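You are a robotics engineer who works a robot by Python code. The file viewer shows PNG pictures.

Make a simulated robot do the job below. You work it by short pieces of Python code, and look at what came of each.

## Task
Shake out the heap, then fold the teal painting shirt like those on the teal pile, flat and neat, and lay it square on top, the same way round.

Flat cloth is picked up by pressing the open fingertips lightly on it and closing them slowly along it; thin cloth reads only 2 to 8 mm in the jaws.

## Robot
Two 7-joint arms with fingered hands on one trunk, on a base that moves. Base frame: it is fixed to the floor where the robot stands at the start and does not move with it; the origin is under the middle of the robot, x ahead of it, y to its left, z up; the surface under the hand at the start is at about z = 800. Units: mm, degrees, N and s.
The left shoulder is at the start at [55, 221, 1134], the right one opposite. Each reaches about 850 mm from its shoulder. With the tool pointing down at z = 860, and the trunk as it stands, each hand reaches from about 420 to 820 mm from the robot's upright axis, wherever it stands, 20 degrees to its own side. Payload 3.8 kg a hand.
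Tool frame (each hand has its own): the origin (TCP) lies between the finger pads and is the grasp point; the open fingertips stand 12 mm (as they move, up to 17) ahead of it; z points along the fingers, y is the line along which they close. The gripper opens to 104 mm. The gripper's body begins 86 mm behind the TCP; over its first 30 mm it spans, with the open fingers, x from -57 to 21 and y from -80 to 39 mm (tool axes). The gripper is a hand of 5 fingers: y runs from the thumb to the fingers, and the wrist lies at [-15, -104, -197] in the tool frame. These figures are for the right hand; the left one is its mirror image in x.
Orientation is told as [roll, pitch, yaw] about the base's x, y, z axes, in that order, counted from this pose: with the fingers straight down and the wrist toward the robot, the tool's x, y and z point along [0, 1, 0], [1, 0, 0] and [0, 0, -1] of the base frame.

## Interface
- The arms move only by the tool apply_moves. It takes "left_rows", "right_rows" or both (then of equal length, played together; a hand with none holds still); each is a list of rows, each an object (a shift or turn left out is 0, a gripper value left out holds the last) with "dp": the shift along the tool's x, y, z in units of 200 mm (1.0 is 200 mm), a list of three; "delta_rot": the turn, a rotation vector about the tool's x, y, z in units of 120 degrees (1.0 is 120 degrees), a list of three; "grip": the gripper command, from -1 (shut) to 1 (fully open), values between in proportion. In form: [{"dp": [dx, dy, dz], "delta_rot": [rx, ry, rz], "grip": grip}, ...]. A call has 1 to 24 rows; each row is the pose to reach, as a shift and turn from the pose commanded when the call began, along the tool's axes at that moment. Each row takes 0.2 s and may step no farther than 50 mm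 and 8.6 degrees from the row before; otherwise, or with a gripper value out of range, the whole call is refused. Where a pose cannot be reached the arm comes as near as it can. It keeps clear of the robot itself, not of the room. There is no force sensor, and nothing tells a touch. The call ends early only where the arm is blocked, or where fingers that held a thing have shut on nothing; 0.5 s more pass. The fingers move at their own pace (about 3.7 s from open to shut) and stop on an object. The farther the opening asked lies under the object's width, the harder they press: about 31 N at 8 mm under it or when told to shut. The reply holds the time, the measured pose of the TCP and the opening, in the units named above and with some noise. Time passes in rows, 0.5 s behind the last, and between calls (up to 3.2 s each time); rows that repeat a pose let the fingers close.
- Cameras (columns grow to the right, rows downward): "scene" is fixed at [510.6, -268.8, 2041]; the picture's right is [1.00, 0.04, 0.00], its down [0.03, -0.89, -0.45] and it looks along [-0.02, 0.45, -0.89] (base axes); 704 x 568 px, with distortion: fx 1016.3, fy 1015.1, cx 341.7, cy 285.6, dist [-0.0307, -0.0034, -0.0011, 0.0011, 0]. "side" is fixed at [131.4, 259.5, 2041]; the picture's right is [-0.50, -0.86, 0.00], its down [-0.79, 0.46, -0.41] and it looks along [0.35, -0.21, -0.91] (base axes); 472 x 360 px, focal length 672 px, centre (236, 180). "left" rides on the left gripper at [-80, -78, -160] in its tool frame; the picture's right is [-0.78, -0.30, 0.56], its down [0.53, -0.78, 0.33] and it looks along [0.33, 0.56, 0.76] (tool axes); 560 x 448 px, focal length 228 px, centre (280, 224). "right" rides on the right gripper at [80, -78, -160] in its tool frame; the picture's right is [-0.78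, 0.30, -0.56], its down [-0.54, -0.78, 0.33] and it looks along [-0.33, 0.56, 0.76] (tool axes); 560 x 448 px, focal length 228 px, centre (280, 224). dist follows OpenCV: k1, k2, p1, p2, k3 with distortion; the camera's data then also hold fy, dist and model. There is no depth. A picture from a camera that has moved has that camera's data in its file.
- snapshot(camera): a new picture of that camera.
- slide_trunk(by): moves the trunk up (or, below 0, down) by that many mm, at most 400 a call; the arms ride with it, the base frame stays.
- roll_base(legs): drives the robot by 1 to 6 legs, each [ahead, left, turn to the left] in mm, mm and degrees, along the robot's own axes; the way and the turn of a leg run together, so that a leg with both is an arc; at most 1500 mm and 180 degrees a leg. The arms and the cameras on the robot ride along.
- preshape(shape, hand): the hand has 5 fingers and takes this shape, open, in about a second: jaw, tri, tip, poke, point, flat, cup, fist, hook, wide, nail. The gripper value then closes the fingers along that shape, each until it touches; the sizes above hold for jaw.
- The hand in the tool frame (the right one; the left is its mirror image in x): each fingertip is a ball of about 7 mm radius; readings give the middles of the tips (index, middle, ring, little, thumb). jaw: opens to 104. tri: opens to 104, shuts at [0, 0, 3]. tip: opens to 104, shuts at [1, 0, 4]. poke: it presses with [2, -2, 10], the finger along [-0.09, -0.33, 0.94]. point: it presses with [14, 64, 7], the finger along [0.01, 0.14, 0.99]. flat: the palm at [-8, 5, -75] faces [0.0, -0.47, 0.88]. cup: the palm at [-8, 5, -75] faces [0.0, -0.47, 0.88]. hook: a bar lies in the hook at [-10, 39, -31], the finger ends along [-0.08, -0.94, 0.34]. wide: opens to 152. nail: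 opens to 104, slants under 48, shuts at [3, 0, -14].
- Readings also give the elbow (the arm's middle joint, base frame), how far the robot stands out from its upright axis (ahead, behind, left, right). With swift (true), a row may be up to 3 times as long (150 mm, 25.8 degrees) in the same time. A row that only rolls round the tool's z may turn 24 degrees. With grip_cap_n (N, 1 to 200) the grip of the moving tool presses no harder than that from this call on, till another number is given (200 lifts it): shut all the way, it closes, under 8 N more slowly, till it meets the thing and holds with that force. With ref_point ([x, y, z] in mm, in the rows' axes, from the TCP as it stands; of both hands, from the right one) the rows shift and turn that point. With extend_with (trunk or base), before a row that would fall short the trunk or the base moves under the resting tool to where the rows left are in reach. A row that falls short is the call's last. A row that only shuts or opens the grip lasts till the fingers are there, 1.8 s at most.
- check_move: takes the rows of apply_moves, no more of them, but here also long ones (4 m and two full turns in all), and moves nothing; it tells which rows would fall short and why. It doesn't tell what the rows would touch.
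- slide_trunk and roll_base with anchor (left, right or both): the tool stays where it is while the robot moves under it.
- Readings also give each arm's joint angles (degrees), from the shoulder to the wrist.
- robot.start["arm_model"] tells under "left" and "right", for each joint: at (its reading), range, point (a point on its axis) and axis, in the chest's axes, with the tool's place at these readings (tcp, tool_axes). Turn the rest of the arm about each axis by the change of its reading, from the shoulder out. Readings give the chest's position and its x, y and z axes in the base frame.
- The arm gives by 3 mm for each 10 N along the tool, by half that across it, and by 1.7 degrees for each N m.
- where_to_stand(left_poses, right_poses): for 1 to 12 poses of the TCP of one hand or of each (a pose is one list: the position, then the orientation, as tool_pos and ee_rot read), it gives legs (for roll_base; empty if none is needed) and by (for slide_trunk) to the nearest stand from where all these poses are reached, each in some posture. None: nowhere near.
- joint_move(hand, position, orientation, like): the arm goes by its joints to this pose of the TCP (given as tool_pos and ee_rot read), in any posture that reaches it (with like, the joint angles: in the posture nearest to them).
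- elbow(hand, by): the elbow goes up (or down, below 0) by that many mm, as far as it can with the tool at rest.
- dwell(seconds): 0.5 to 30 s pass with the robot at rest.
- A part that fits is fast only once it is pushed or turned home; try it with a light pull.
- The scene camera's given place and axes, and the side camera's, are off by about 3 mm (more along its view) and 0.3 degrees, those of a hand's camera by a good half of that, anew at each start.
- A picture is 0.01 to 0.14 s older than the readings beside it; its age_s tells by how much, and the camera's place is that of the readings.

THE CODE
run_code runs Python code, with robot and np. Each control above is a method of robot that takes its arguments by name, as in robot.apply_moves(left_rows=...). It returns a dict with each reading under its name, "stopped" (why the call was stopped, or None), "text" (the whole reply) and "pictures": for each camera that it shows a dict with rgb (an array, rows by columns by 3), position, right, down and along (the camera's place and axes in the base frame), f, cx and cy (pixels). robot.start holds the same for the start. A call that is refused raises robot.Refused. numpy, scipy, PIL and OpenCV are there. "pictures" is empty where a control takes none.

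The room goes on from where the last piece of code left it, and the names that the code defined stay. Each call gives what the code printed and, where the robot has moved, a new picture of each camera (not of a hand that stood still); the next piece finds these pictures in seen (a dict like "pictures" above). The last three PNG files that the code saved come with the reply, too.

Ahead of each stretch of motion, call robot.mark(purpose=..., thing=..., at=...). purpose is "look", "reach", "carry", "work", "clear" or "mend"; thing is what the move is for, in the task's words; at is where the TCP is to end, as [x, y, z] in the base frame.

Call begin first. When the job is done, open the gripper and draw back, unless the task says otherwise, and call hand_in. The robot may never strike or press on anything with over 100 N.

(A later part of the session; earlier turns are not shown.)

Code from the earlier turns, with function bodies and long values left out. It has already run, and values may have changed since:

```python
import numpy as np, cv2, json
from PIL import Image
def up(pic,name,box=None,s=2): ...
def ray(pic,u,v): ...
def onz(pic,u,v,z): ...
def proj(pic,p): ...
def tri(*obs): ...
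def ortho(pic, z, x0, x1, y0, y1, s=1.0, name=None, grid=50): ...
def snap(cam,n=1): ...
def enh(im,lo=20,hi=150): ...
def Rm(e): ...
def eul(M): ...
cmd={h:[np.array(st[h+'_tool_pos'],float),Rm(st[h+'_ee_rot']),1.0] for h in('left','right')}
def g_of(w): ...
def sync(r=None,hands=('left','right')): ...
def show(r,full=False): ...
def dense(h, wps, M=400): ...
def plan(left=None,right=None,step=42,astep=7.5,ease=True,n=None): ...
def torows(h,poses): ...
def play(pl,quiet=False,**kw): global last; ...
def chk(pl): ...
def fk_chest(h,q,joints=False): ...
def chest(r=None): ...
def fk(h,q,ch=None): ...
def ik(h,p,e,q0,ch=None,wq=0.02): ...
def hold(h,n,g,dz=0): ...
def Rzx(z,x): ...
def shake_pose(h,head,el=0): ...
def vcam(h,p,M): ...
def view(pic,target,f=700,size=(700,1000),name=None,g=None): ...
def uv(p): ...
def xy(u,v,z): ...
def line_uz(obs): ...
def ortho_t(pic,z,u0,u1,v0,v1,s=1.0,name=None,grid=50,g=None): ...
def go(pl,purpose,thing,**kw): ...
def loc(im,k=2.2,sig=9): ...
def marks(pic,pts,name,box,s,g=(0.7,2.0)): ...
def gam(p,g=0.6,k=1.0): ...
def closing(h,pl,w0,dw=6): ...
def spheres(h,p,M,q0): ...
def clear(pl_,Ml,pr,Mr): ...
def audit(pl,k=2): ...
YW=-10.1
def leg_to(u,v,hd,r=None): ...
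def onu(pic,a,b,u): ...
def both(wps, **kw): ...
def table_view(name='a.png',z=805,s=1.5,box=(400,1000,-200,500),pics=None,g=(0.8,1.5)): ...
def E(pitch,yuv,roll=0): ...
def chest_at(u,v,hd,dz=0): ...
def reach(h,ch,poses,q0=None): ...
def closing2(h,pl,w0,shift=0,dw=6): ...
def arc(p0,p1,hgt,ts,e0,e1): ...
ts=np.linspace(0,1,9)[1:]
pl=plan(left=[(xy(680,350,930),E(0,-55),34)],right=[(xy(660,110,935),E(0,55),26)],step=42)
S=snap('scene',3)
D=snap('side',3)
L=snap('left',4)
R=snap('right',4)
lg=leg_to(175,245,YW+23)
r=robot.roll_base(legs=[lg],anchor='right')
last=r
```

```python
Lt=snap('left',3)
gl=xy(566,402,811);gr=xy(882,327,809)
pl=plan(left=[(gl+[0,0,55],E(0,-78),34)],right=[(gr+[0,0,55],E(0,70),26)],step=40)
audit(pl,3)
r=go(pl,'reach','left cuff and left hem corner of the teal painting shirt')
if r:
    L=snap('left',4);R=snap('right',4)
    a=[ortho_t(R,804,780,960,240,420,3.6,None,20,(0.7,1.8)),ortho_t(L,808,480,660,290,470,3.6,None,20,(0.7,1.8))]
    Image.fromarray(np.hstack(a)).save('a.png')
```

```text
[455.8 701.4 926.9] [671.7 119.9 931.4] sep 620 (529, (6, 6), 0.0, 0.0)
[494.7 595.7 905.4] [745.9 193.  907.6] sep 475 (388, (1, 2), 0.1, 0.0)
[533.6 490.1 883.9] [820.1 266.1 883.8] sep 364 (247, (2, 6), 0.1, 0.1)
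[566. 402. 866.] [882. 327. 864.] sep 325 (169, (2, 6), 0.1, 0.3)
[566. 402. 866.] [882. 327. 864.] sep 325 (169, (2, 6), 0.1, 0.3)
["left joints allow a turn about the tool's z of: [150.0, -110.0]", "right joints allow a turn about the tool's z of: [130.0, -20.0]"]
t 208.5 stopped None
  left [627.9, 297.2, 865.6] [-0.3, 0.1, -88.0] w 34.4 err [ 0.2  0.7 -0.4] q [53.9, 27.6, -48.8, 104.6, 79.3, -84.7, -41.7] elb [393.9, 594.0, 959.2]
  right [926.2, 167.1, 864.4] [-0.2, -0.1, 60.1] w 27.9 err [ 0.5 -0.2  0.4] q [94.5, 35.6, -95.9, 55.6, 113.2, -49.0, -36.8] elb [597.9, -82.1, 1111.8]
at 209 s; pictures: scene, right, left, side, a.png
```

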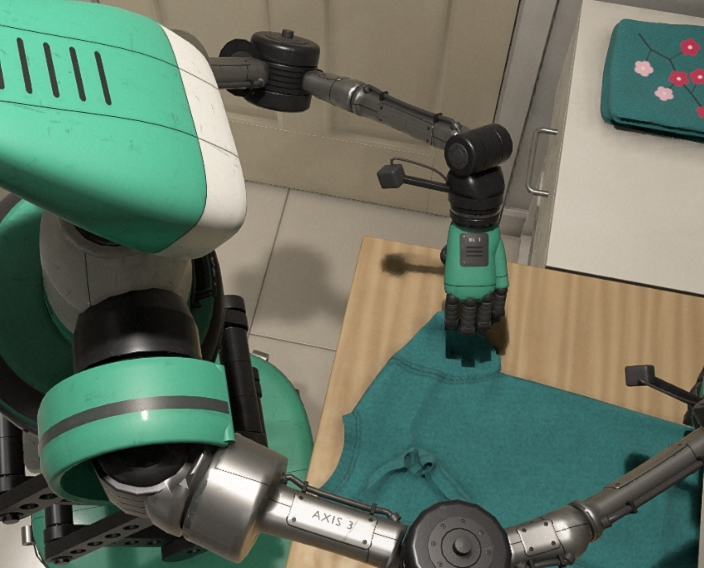

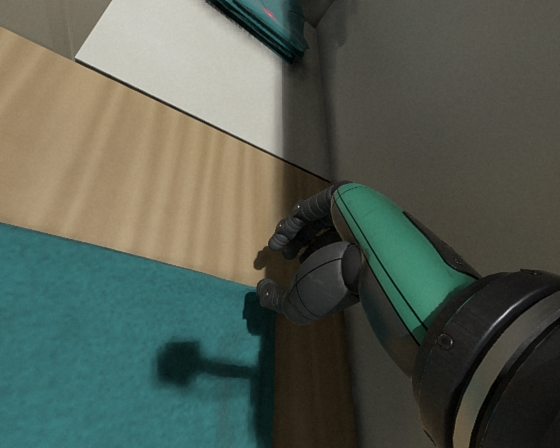

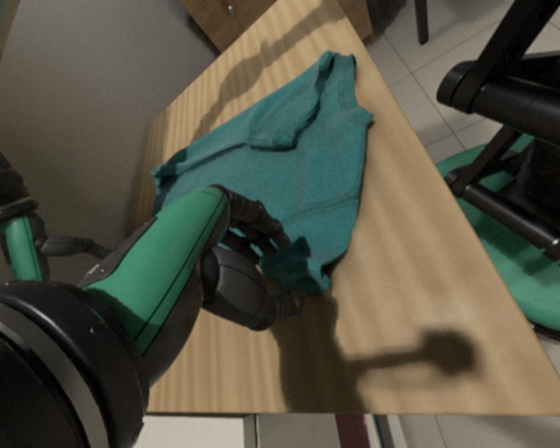

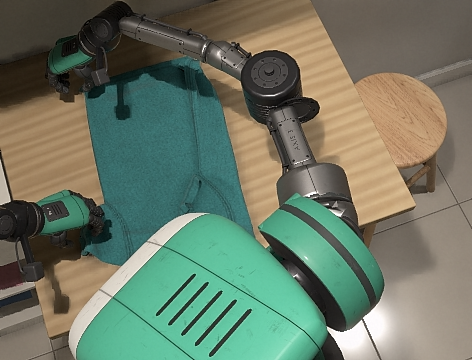

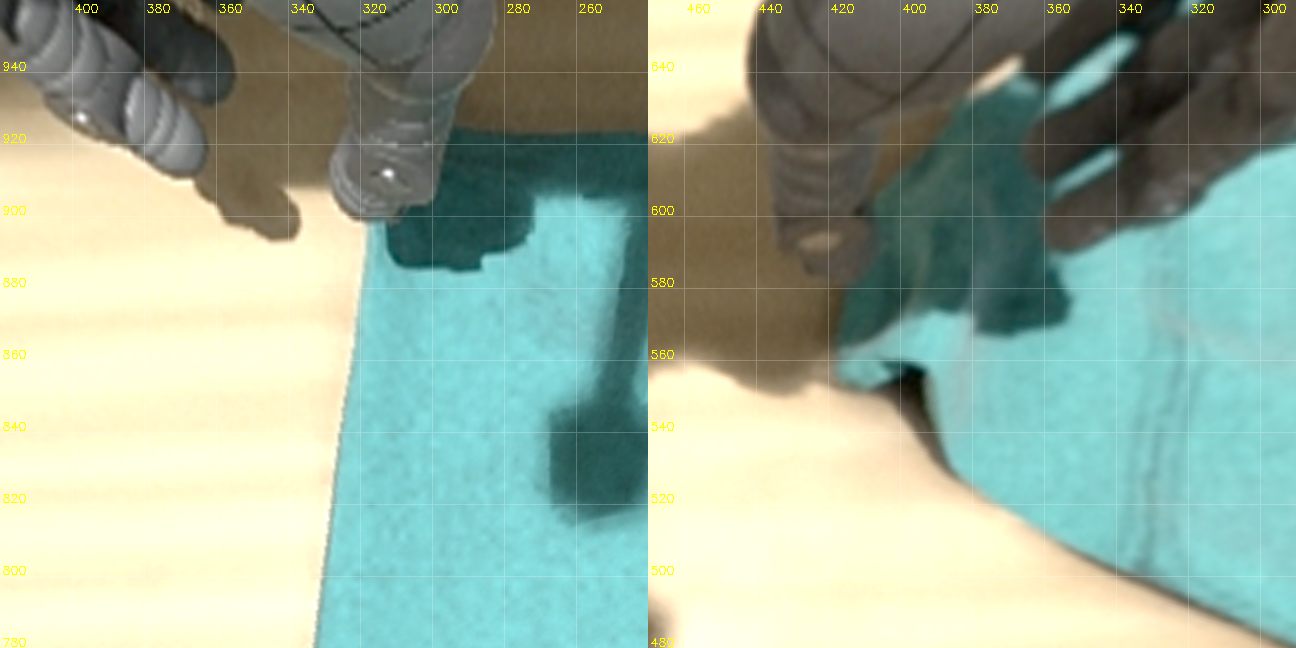

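```python
gl=xy(568,407,810.5);gr=xy(884,318,808)
pl=plan(left=[(gl,E(0,-80),30)],right=[(gr,E(0,72),28)],step=18)
closing2('left',pl,30,8,5.5);closing2('right',pl,28,-8,5)
print(len(pl['left']),len(pl['right']))
n=max(len(v) for v in pl.values())
for h in pl: pl[h]+= [pl[h][-1]]*(n-len(pl[h]))
r=go(pl,'reach','left cuff and left hem corner of the teal painting shirt');print(r['left_fingertips'],r['right_fingertips'])
L=snap('left',1);L=snap('left',2);R=snap('right',2)
Image.fromarray(np.hstack([gam(L,0.7,2)[150:370,200:420],gam(R,0.7,2.2)[150:370,140:360]])).resize((1440,720),Image.LANCZOS).save('a.png')
```

```text
11 11
["left joints allow a turn about the tool's z of: [140.0, -140.0]", "right joints allow a turn about the tool's z of: [20.0, -20.0]"]
t 212.0 stopped None
  left [630.6, 293.4, 812.3] [-0.1, -0.1, -90.1] w 6.5 err [0.  0.3 1.8] q [50.2, 26.7, -51.5, 99.8, 77.0, -80.6, -49.0] elb [383.8, 586.0, 942.9]
  right [921.9, 150.9, 808.3] [-0.1, -0.1, 61.8] w 2.7 err [-0.4 -0.1  0.3] q [87.1, 35.1, -92.6, 51.5, 114.1, -47.1, -44.9] elb [594.0, -80.0, 1081.7]
[[-7.3, 11.0, 3.7], [12.6, 9.7, 3.3], [27.1, 6.1, 0.5], [43.1, 7.9, -12.1], [-0.4, -0.6, -1.2]] [[5.1, 5.7, 2.9], [-12.6, 5.1, 3.7], [-27.9, 4.2, 0.7], [-42.0, 4.6, -11.6], [-1.9, 7.5, -3.4]]
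at 213 s; pictures: scene, right, left, side, a.png
```

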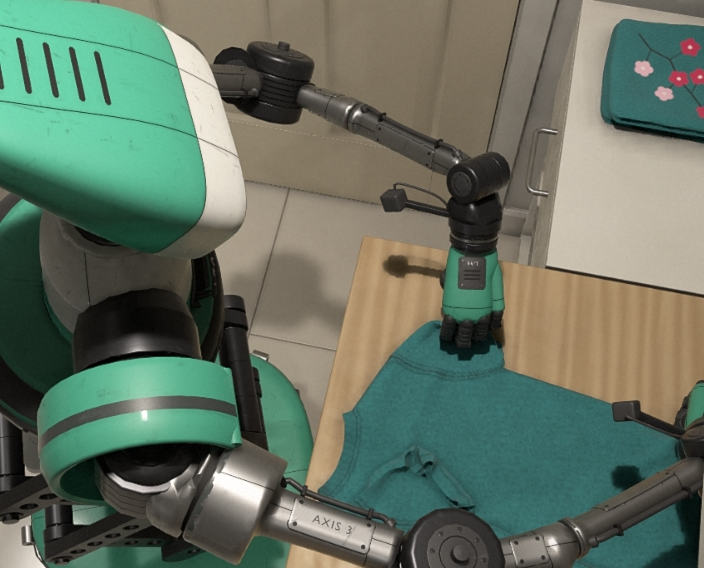

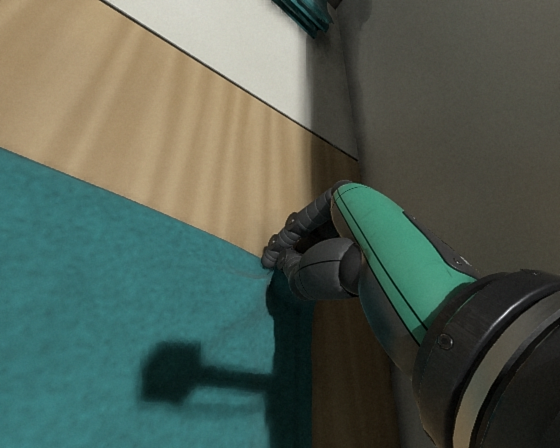

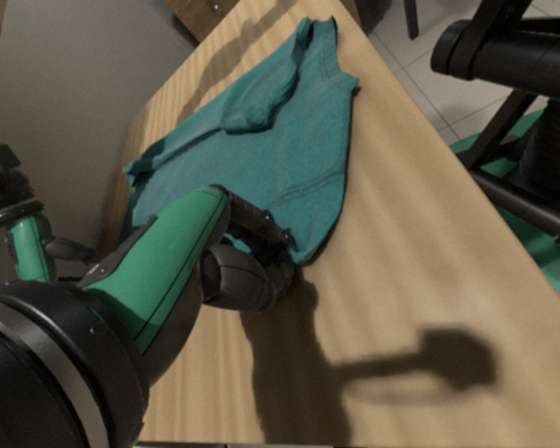

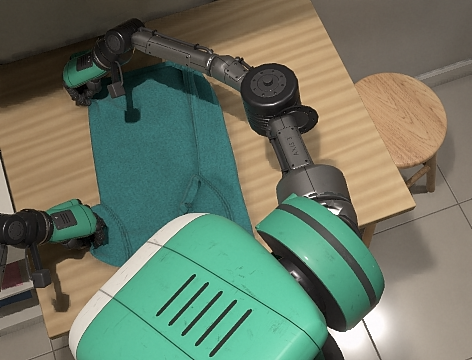

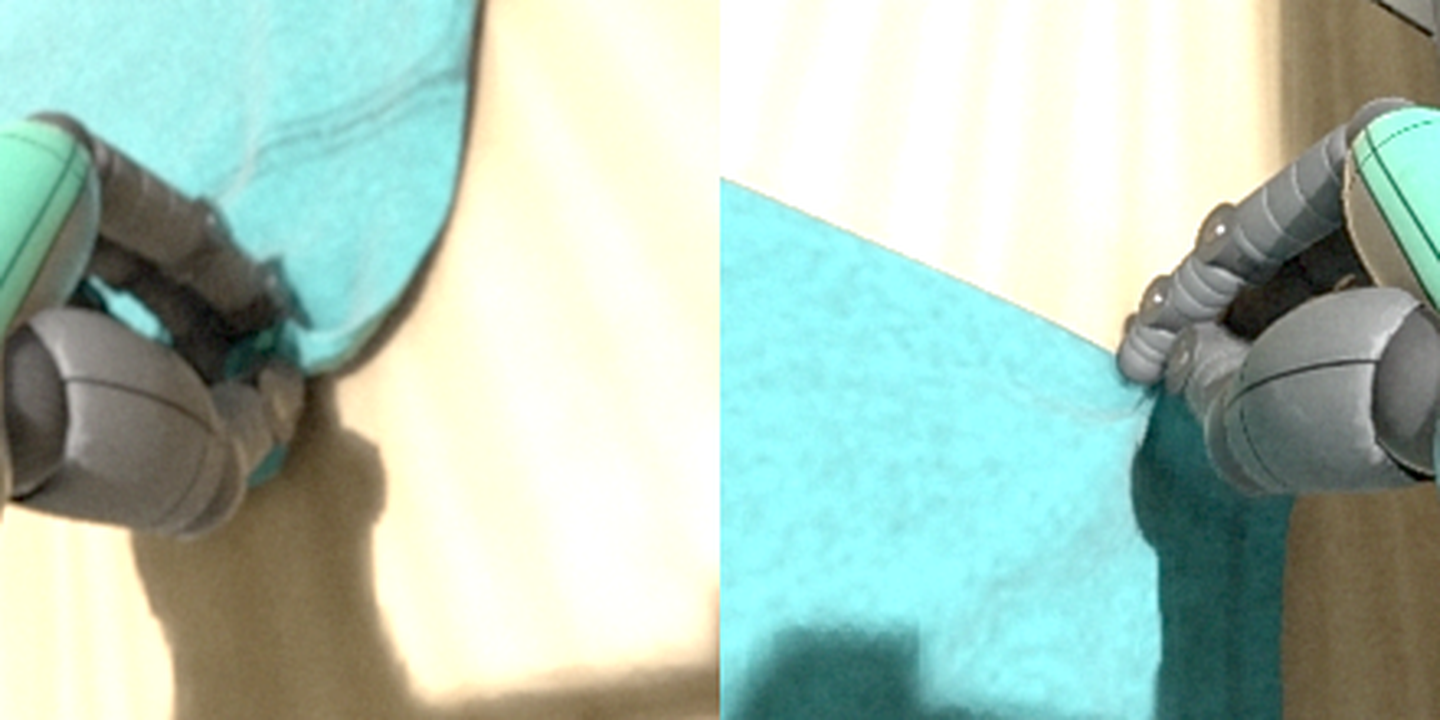

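```python
M=Rm(E(0,72));gr=xy(883,315,804.5)
pl={'right':[(xy(882,312,814),M,g_of(8)),(xy(883,315,815),M,g_of(32))]}
pl['right']+=[pl['right'][-1]]*2+[(gr+[0,0,3],M,g_of(32)),(gr,M,g_of(32))]
r=go(pl,'mend','left hem corner of the teal painting shirt');print(r['right_fingertips'])
```

```text
["right joints allow a turn about the tool's z of: [20.0, -20.0]"]
t 214.7 stopped None
  left [630.4, 293.2, 812.8] [0.2, -0.1, -90.0] w 3.4 err [-0.2  0.1  2.3] q [50.1, 26.7, -51.5, 99.8, 76.9, -80.4, -49.0] elb [384.0, 585.9, 943.9]
  right [924.3, 155.3, 809.7] [-0.2, -0.1, 61.7] w 31.9 err [-0.3  0.   5.2] q [88.1, 33.7, -94.5, 49.9, 116.0, -46.8, -45.6] elb [596.2, -74.1, 1085.0]
[[6.0, 23.1, 4.3], [-11.0, 22.5, 3.7], [-28.2, 23.2, -0.2], [-42.9, 25.7, -11.8], [-0.4, -24.1, 2.3]]
at 215 s; pictures: scene, right, side
```

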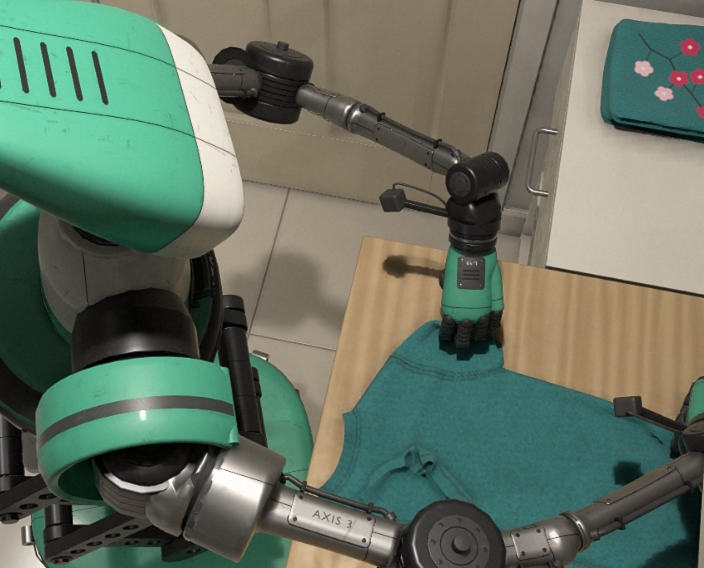

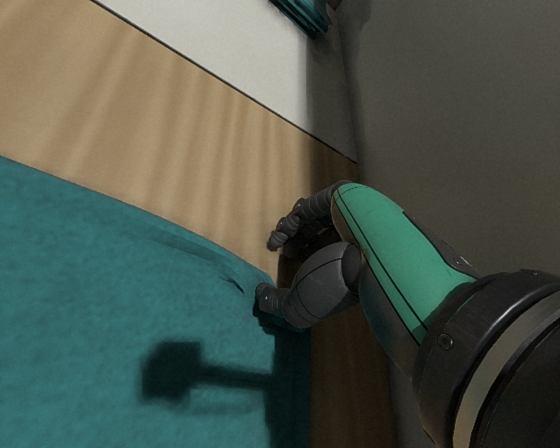

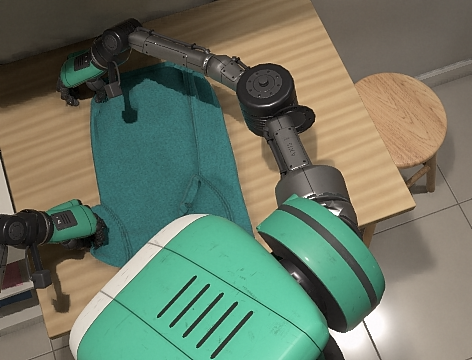

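```python
R=snap('right',3);up(gam(R,0.7,2.2),'b.png',(140,180,340,380),4)
pl={'right':[(xy(883,315,808.5),Rm(E(-4,72)),g_of(32))]}
closing2('right',pl,32,-4,5)
r=go(pl,'mend','left hem corner of the teal painting shirt');print(r['right_fingertips'])
R=snap('right',1);R=snap('right',3);up(gam(R,0.7,2.2),'a.png',(140,180,340,380),4)
```

```text
["right joints allow a turn about the tool's z of: [20.0, -20.0]"]
t 218.2 stopped None
  left [630.5, 293.0, 812.9] [0.0, -0.1, -90.1] w 3.2 err [-0.1 -0.1  2.4] q [50.1, 26.7, -51.5, 99.9, 77.0, -80.6, -49.0] elb [384.0, 585.9, 943.9]
  right [922.6, 151.8, 809.2] [-0.2, -4.0, 61.7] w 4.2 err [-0.1  0.1  1. ] q [86.1, 37.5, -92.1, 54.2, 117.3, -43.6, -47.7] elb [589.0, -92.0, 1079.0]
[[6.9, 8.1, 3.5], [-11.4, 6.1, 2.2], [-28.2, 4.5, -0.1], [-42.8, 7.3, -11.9], [0.2, 5.0, -3.2]]
at 219 s; pictures: scene, right, side, b.png, a.png
```

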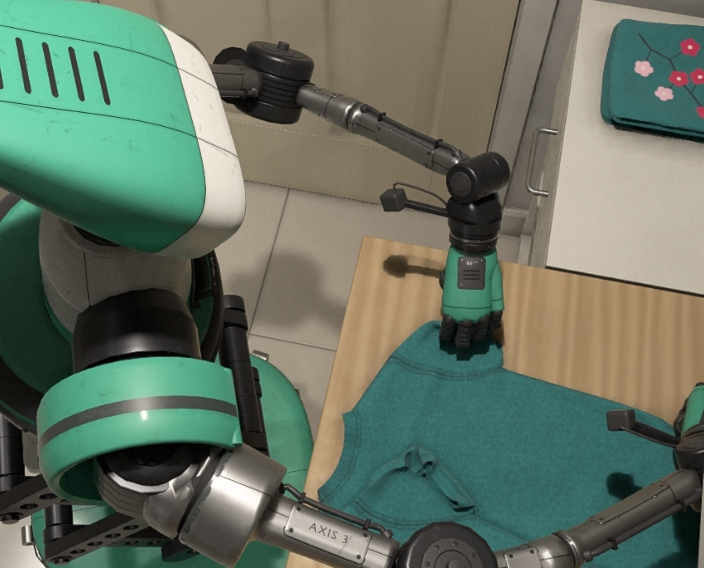

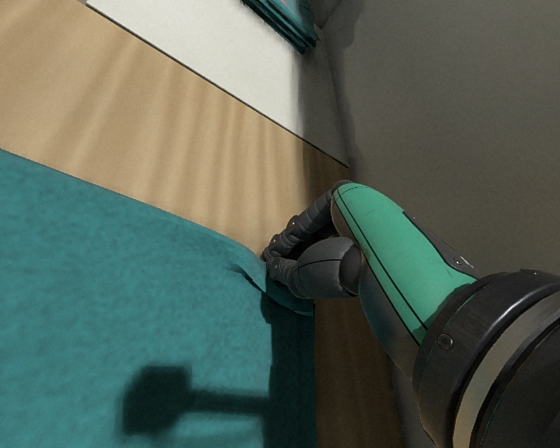

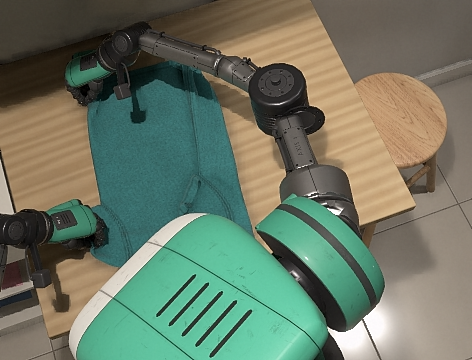

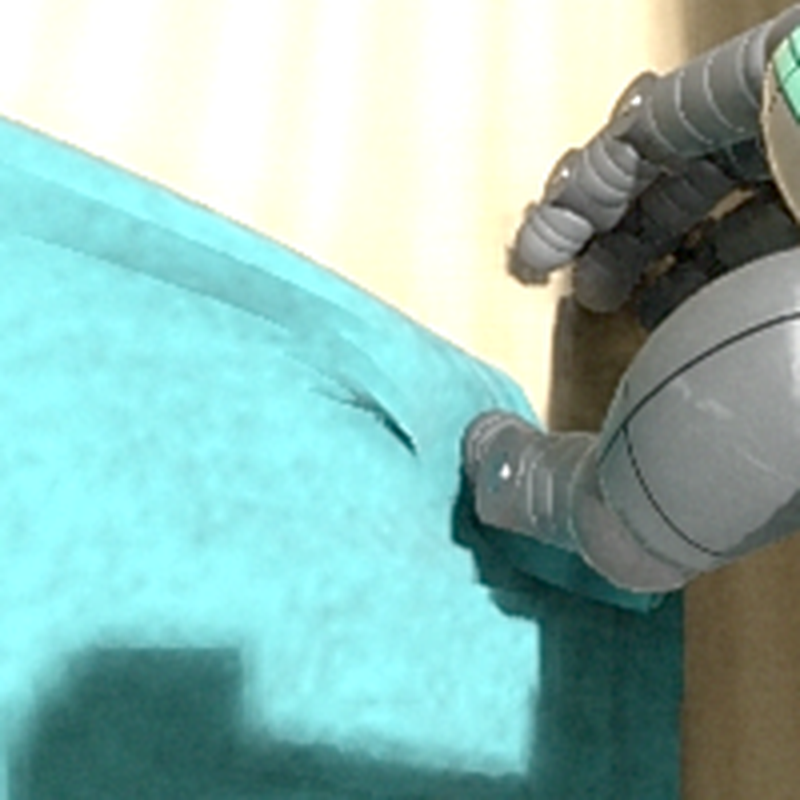

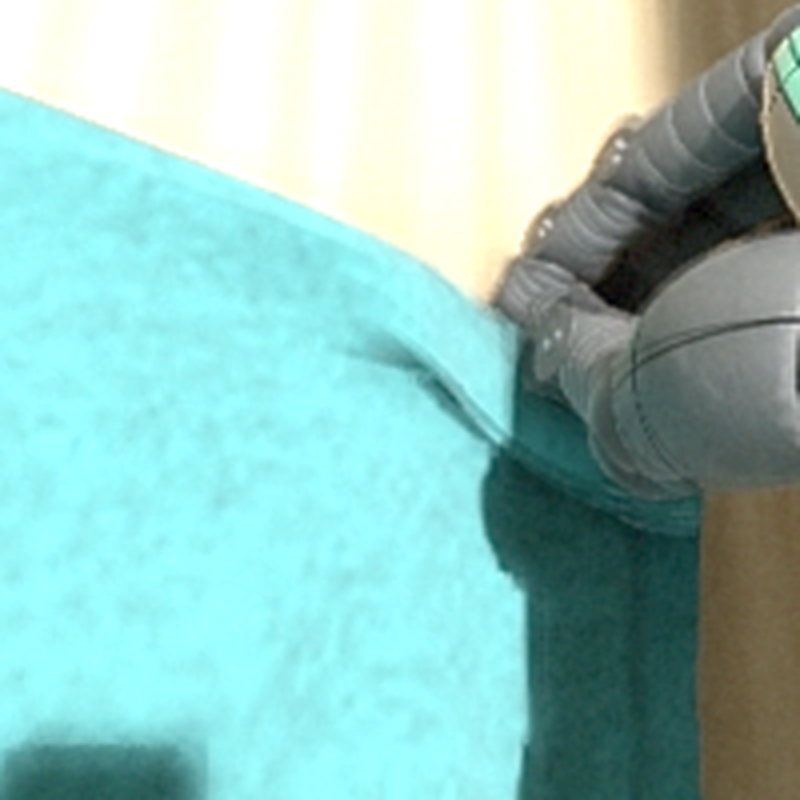

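```python
print(ts)
print({h:(np.round(uv(cmd[h][0]),1) if not isinstance(cmd[h],dict) else cmd[h]) for h in cmd})
```

```text
[0.125 0.25  0.375 0.5   0.625 0.75  0.875 1.   ]
{'left': array([569.4, 399.1, 810.5]), 'right': array([881.8, 311.2, 808.2])}
at 219 s; pictures: none, as the robot has not moved
```

```python
S=snap('scene',4);D=snap('side',4);Rr=snap('right',3);Ll=snap('left',3)
table_view('a.png',805,1.5,(400,1000,-50,520))
Image.fromarray(np.hstack([Ll['rgb'],Rr['rgb']])).resize((1680,672),Image.LANCZOS).save('b.png')
up(S,'c.png',None,2)
```

```text
at 223 s; pictures: a.png, b.png, c.png
```

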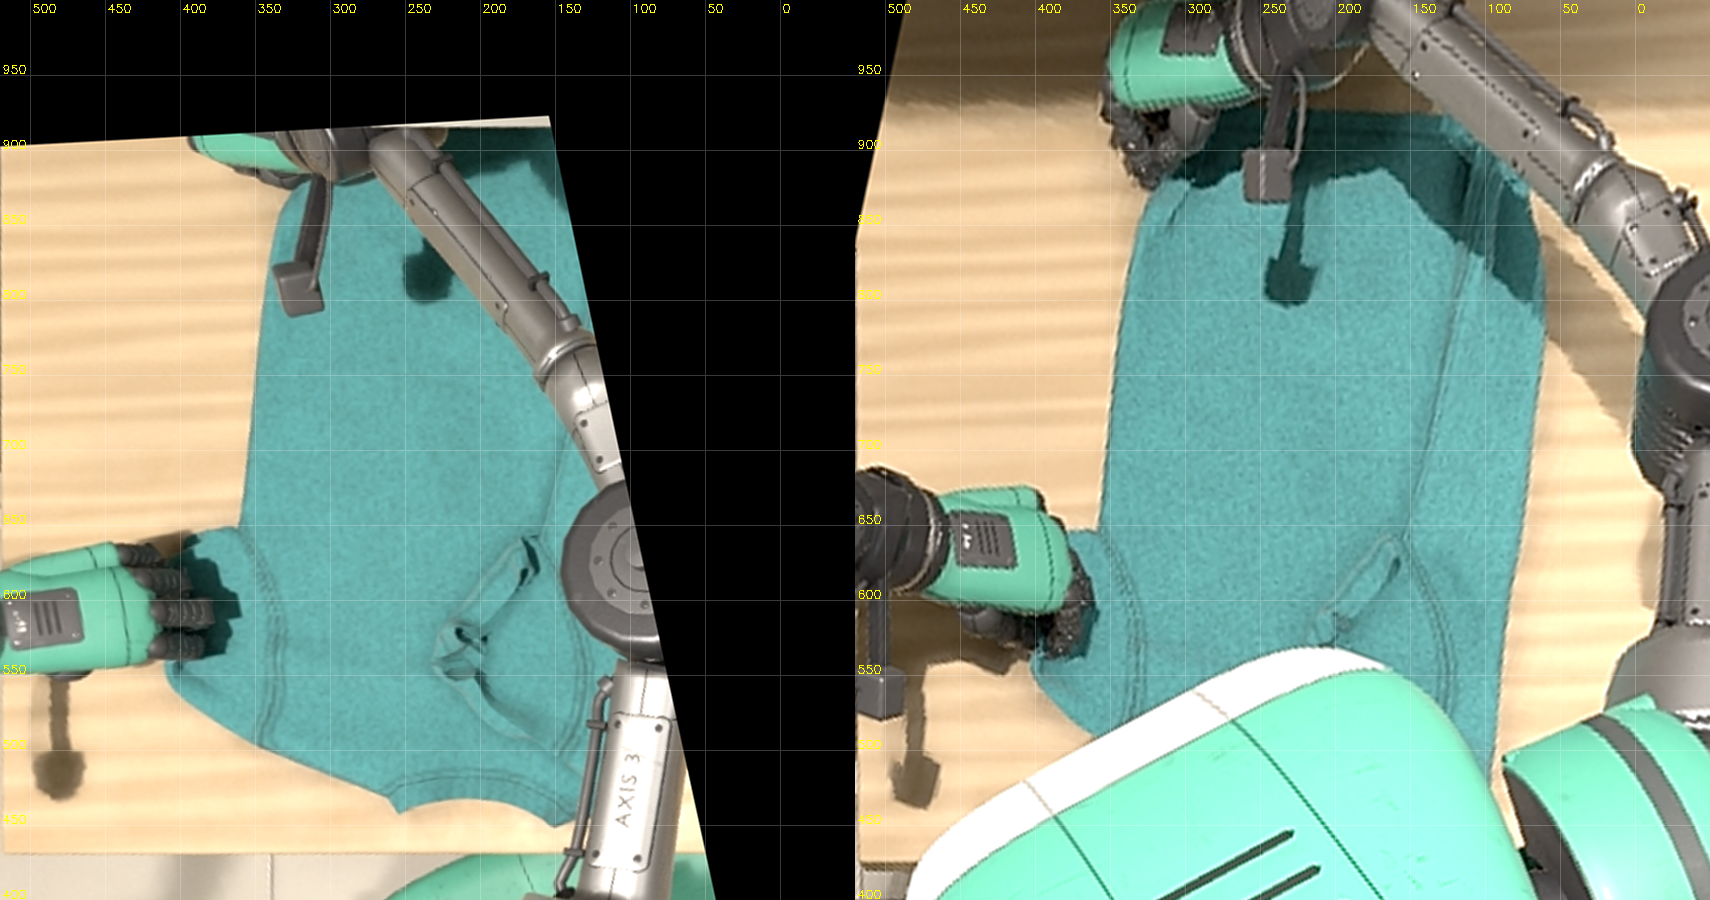

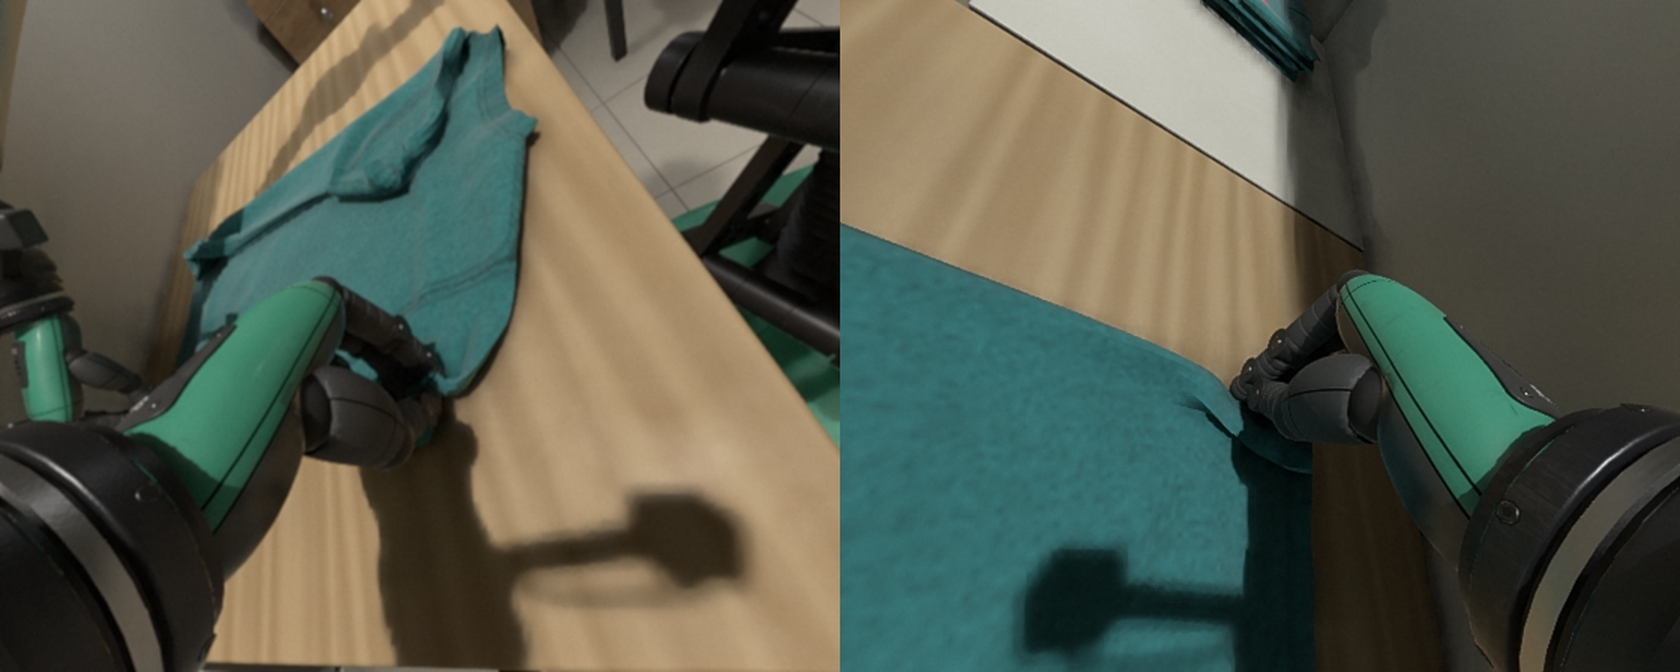

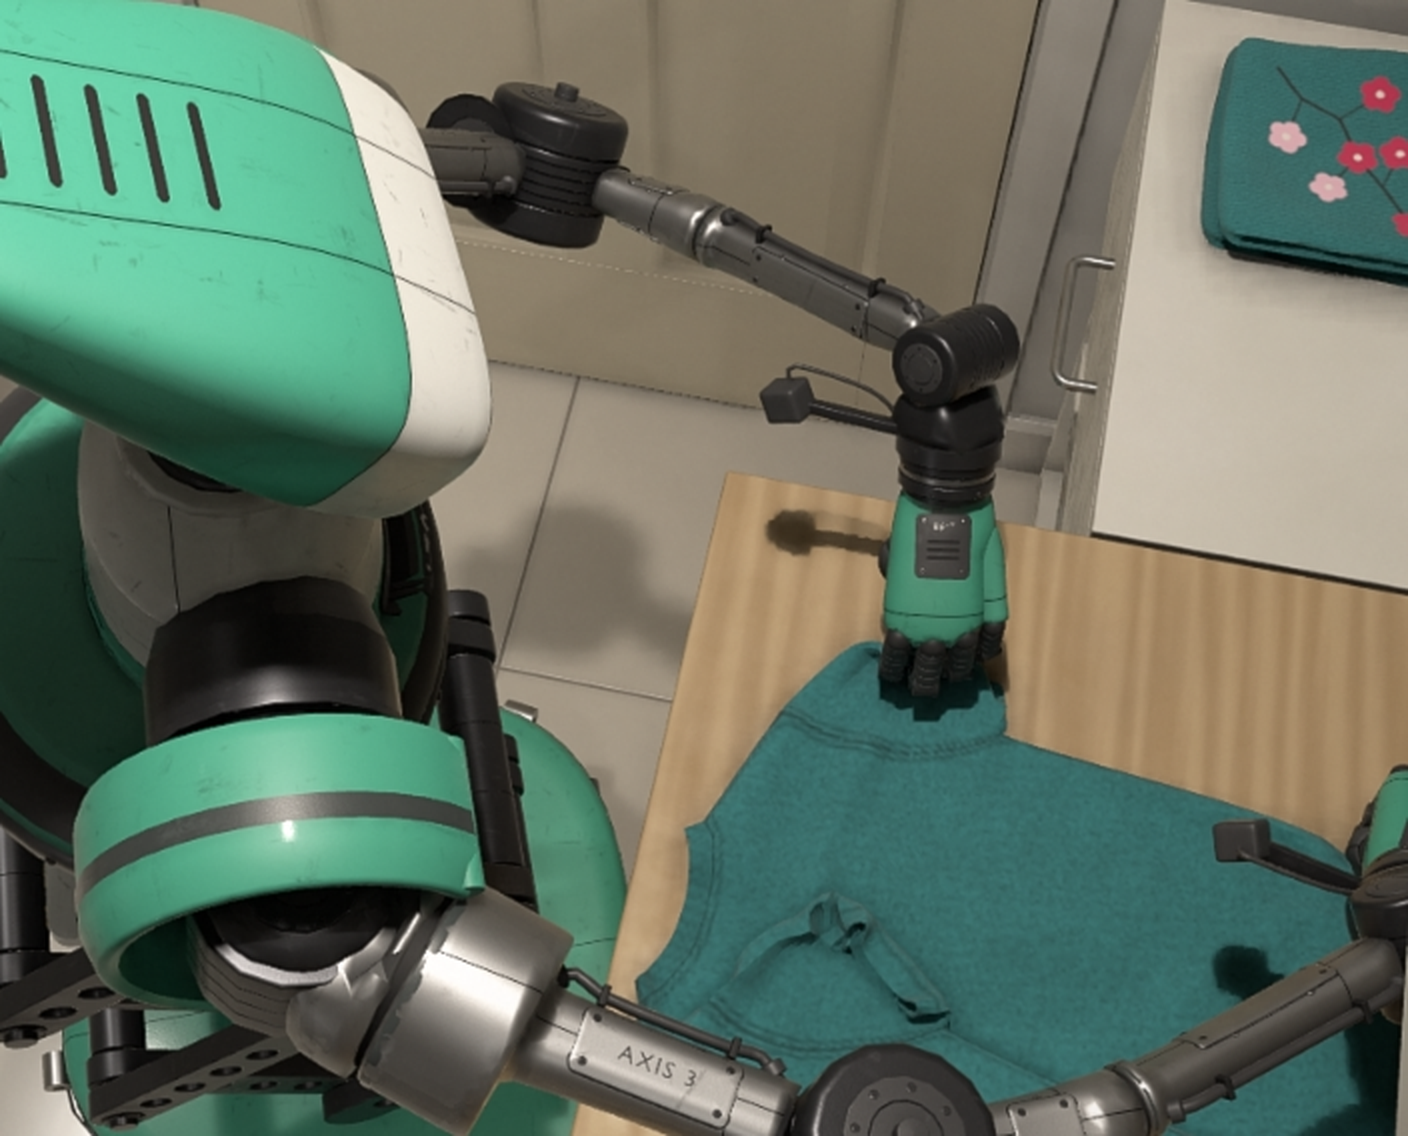

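```python
up(gam(Rr,0.6,1.6),'a.png',(200,200,360,340),7)
up(gam(D,0.7,1.4),'b.png',None,3)
show(last)
```

```text
t 218.2 stopped None
  left [630.5, 293.0, 812.9] [0.0, -0.1, -90.1] w 3.2 err [-0.1 -0.1  2.4] q [50.1, 26.7, -51.5, 99.9, 77.0, -80.6, -49.0] elb [384.0, 585.9, 943.9]
  right [922.6, 151.8, 809.2] [-0.2, -4.0, 61.7] w 4.2 err [-0.1  0.1  1. ] q [86.1, 37.5, -92.1, 54.2, 117.3, -43.6, -47.7] elb [589.0, -92.0, 1079.0]
at 223 s; pictures: a.png, b.png
```

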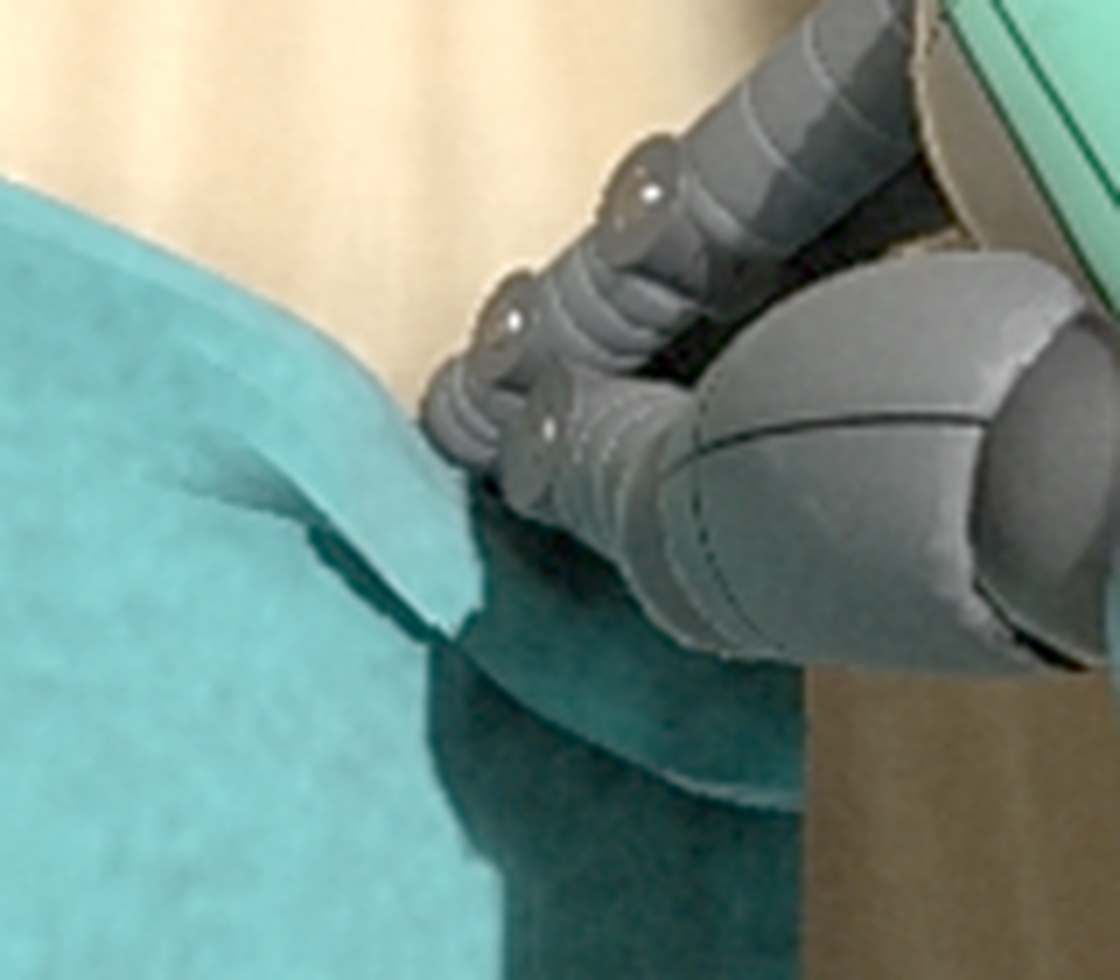

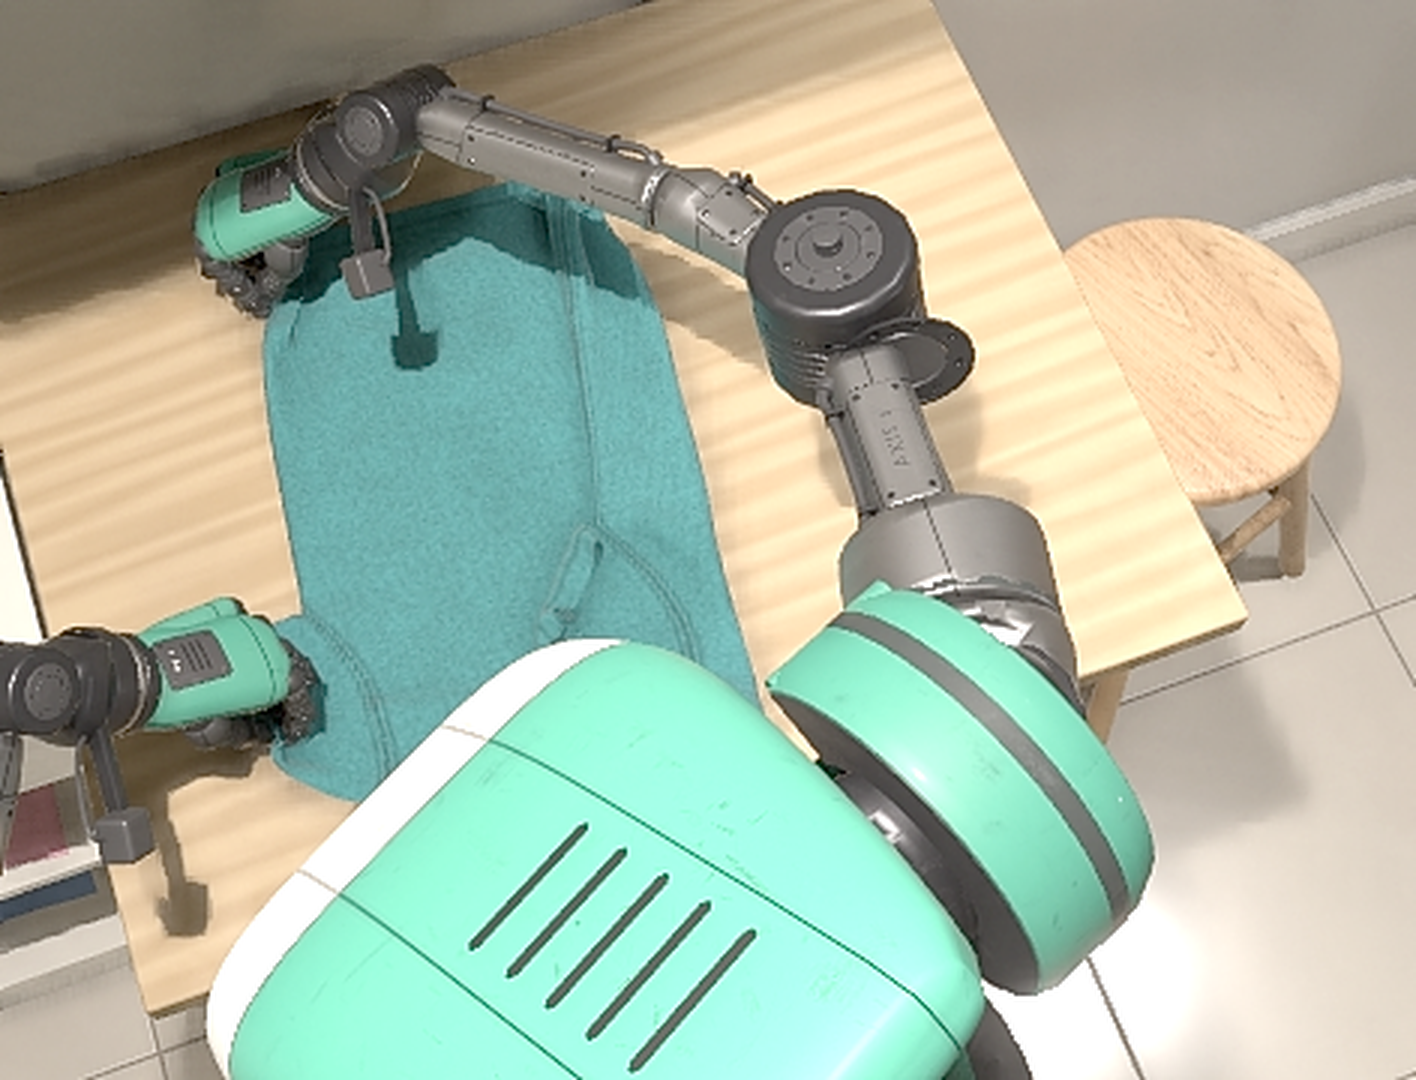

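```python
pL0=cmd['left'][0].copy();pL1=xy(542,177,833)
aL=arc(pL0,pL1,80,ts,E(0,-80),E(0,-80))
def rarc(th,R=60):
    v=253+R*np.cos(np.radians(th));return xy(882-0.104*(311-v),v,809+R*np.sin(np.radians(th)))
ths=[20,42,62,82,102,120,135,145];pit=[-6,-12,-19,-26,-33,-39,-43,-45]
aR=[(rarc(t),E(p,72),0) for t,p in zip(ths,pit)]
for a,b in zip(aL,aR): print(uv(a[0]),uv(b[0]))
plfull=plan(left=aL,right=aR,step=30)
audit(plfull,3)
r=robot.check_move(**{h+'_rows':torows(h,ps) for h,ps in plfull.items()});print(r['text'])
if 'every row is in reach' in r['text']:
    r=go(plan(left=aL[:3],right=aR[:3],step=28),'work','teal painting shirt: fold the left side in')
    S=snap('scene',2);D=snap('side',3);Rr=snap('right',2);Ll=snap('left',2)
    table_view('a.png',805,1.5,(400,1000,-50,520))
    Image.fromarray(np.hstack([gam(Ll,0.7,1.3),gam(Rr,0.7,1.3)])).resize((1680,672),Image.LANCZOS).save('b.png')
```

```text
[567.8 385.8 842.5] [881.8 309.4 829.5]
[564.7 360.8 870.9] [880.6 297.6 849.1]
[560.5 326.9 891.7] [878.9 281.2 862. ]
[555.7 288.1 901.8] [876.8 261.4 868.4]
[550.9 249.2 899.6] [874.7 240.5 867.7]
[546.7 215.3 885.7] [872.8 223.  861. ]
[543.6 190.3 862.3] [871.6 210.6 851.4]
[542. 177. 833.] [870.9 203.9 843.4]
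[568.8 394.6 824.6] [881.8 310.8 817.6] sep 324 (174, (2, 6), 0.0, 0.0)
[561.5 335.2 888.1] [879.3 285.3 859.7] sep 323 (157, (2, 6), 0.0, 0.0)
[550.9 249.1 899.6] [874.7 240.4 867.7] sep 325 (144, (2, 6), 0.0, 0.1)
[542.6 181.9 847. ] [871.1 206.3 846.9] sep 329 (134, (2, 6), 0.0, 0.2)
[542. 177. 833.] [870.9 203.9 843.4] sep 330 (133, (2, 6), 0.1, 0.2)
every row is in reach
left fingertips at the last pose, as now bent (base frame): [[556.0, 68.0, 828.0], [575.0, 70.0, 829.0], [593.0, 75.0, 832.0], [607.0, 74.0, 845.0], [564.0, 80.0, 834.0]]
right fingertips at the last pose, as now bent (base frame): [[889.0, 56.0, 843.0], [903.0, 48.0, 843.0], [918.0, 36.0, 843.0], [928.0, 22.0, 854.0], [895.0, 50.0, 845.0]]
["left joints allow a turn about the tool's z of: [140.0, -140.0]", "right joints allow a turn about the tool's z of: [20.0, -20.0]", 'stopped in row 2 (right hand): the held thing left the tool; the commanded pose is now the measured one']
STOPPED stopped in row 2 (right hand): the held thing left the tool; the commanded pose is now the measured one
t 226.0 stopped stopped in row 2 (right hand): the held thing left the tool; the commanded pose is now the measured one
  left [629.3, 288.0, 827.4] [0.0, 0.1, -90.1] w 2.7 err [ 20.2  64.5 -64.3] q [51.3, 26.2, -51.2, 101.2, 77.1, -81.9, -46.7] elb [388.9, 584.9, 947.1]
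  right [922.8, 151.0, 820.1] [-0.3, -5.0, 61.7] w 0.0 err [  8.2  28.3 -41.9] q [86.7, 38.9, -91.5, 56.2, 117.1, -43.5, -47.0] elb [588.0, -98.9, 1082.0]
at 228 s; pictures: scene, right, left, side, a.png, b.png
```

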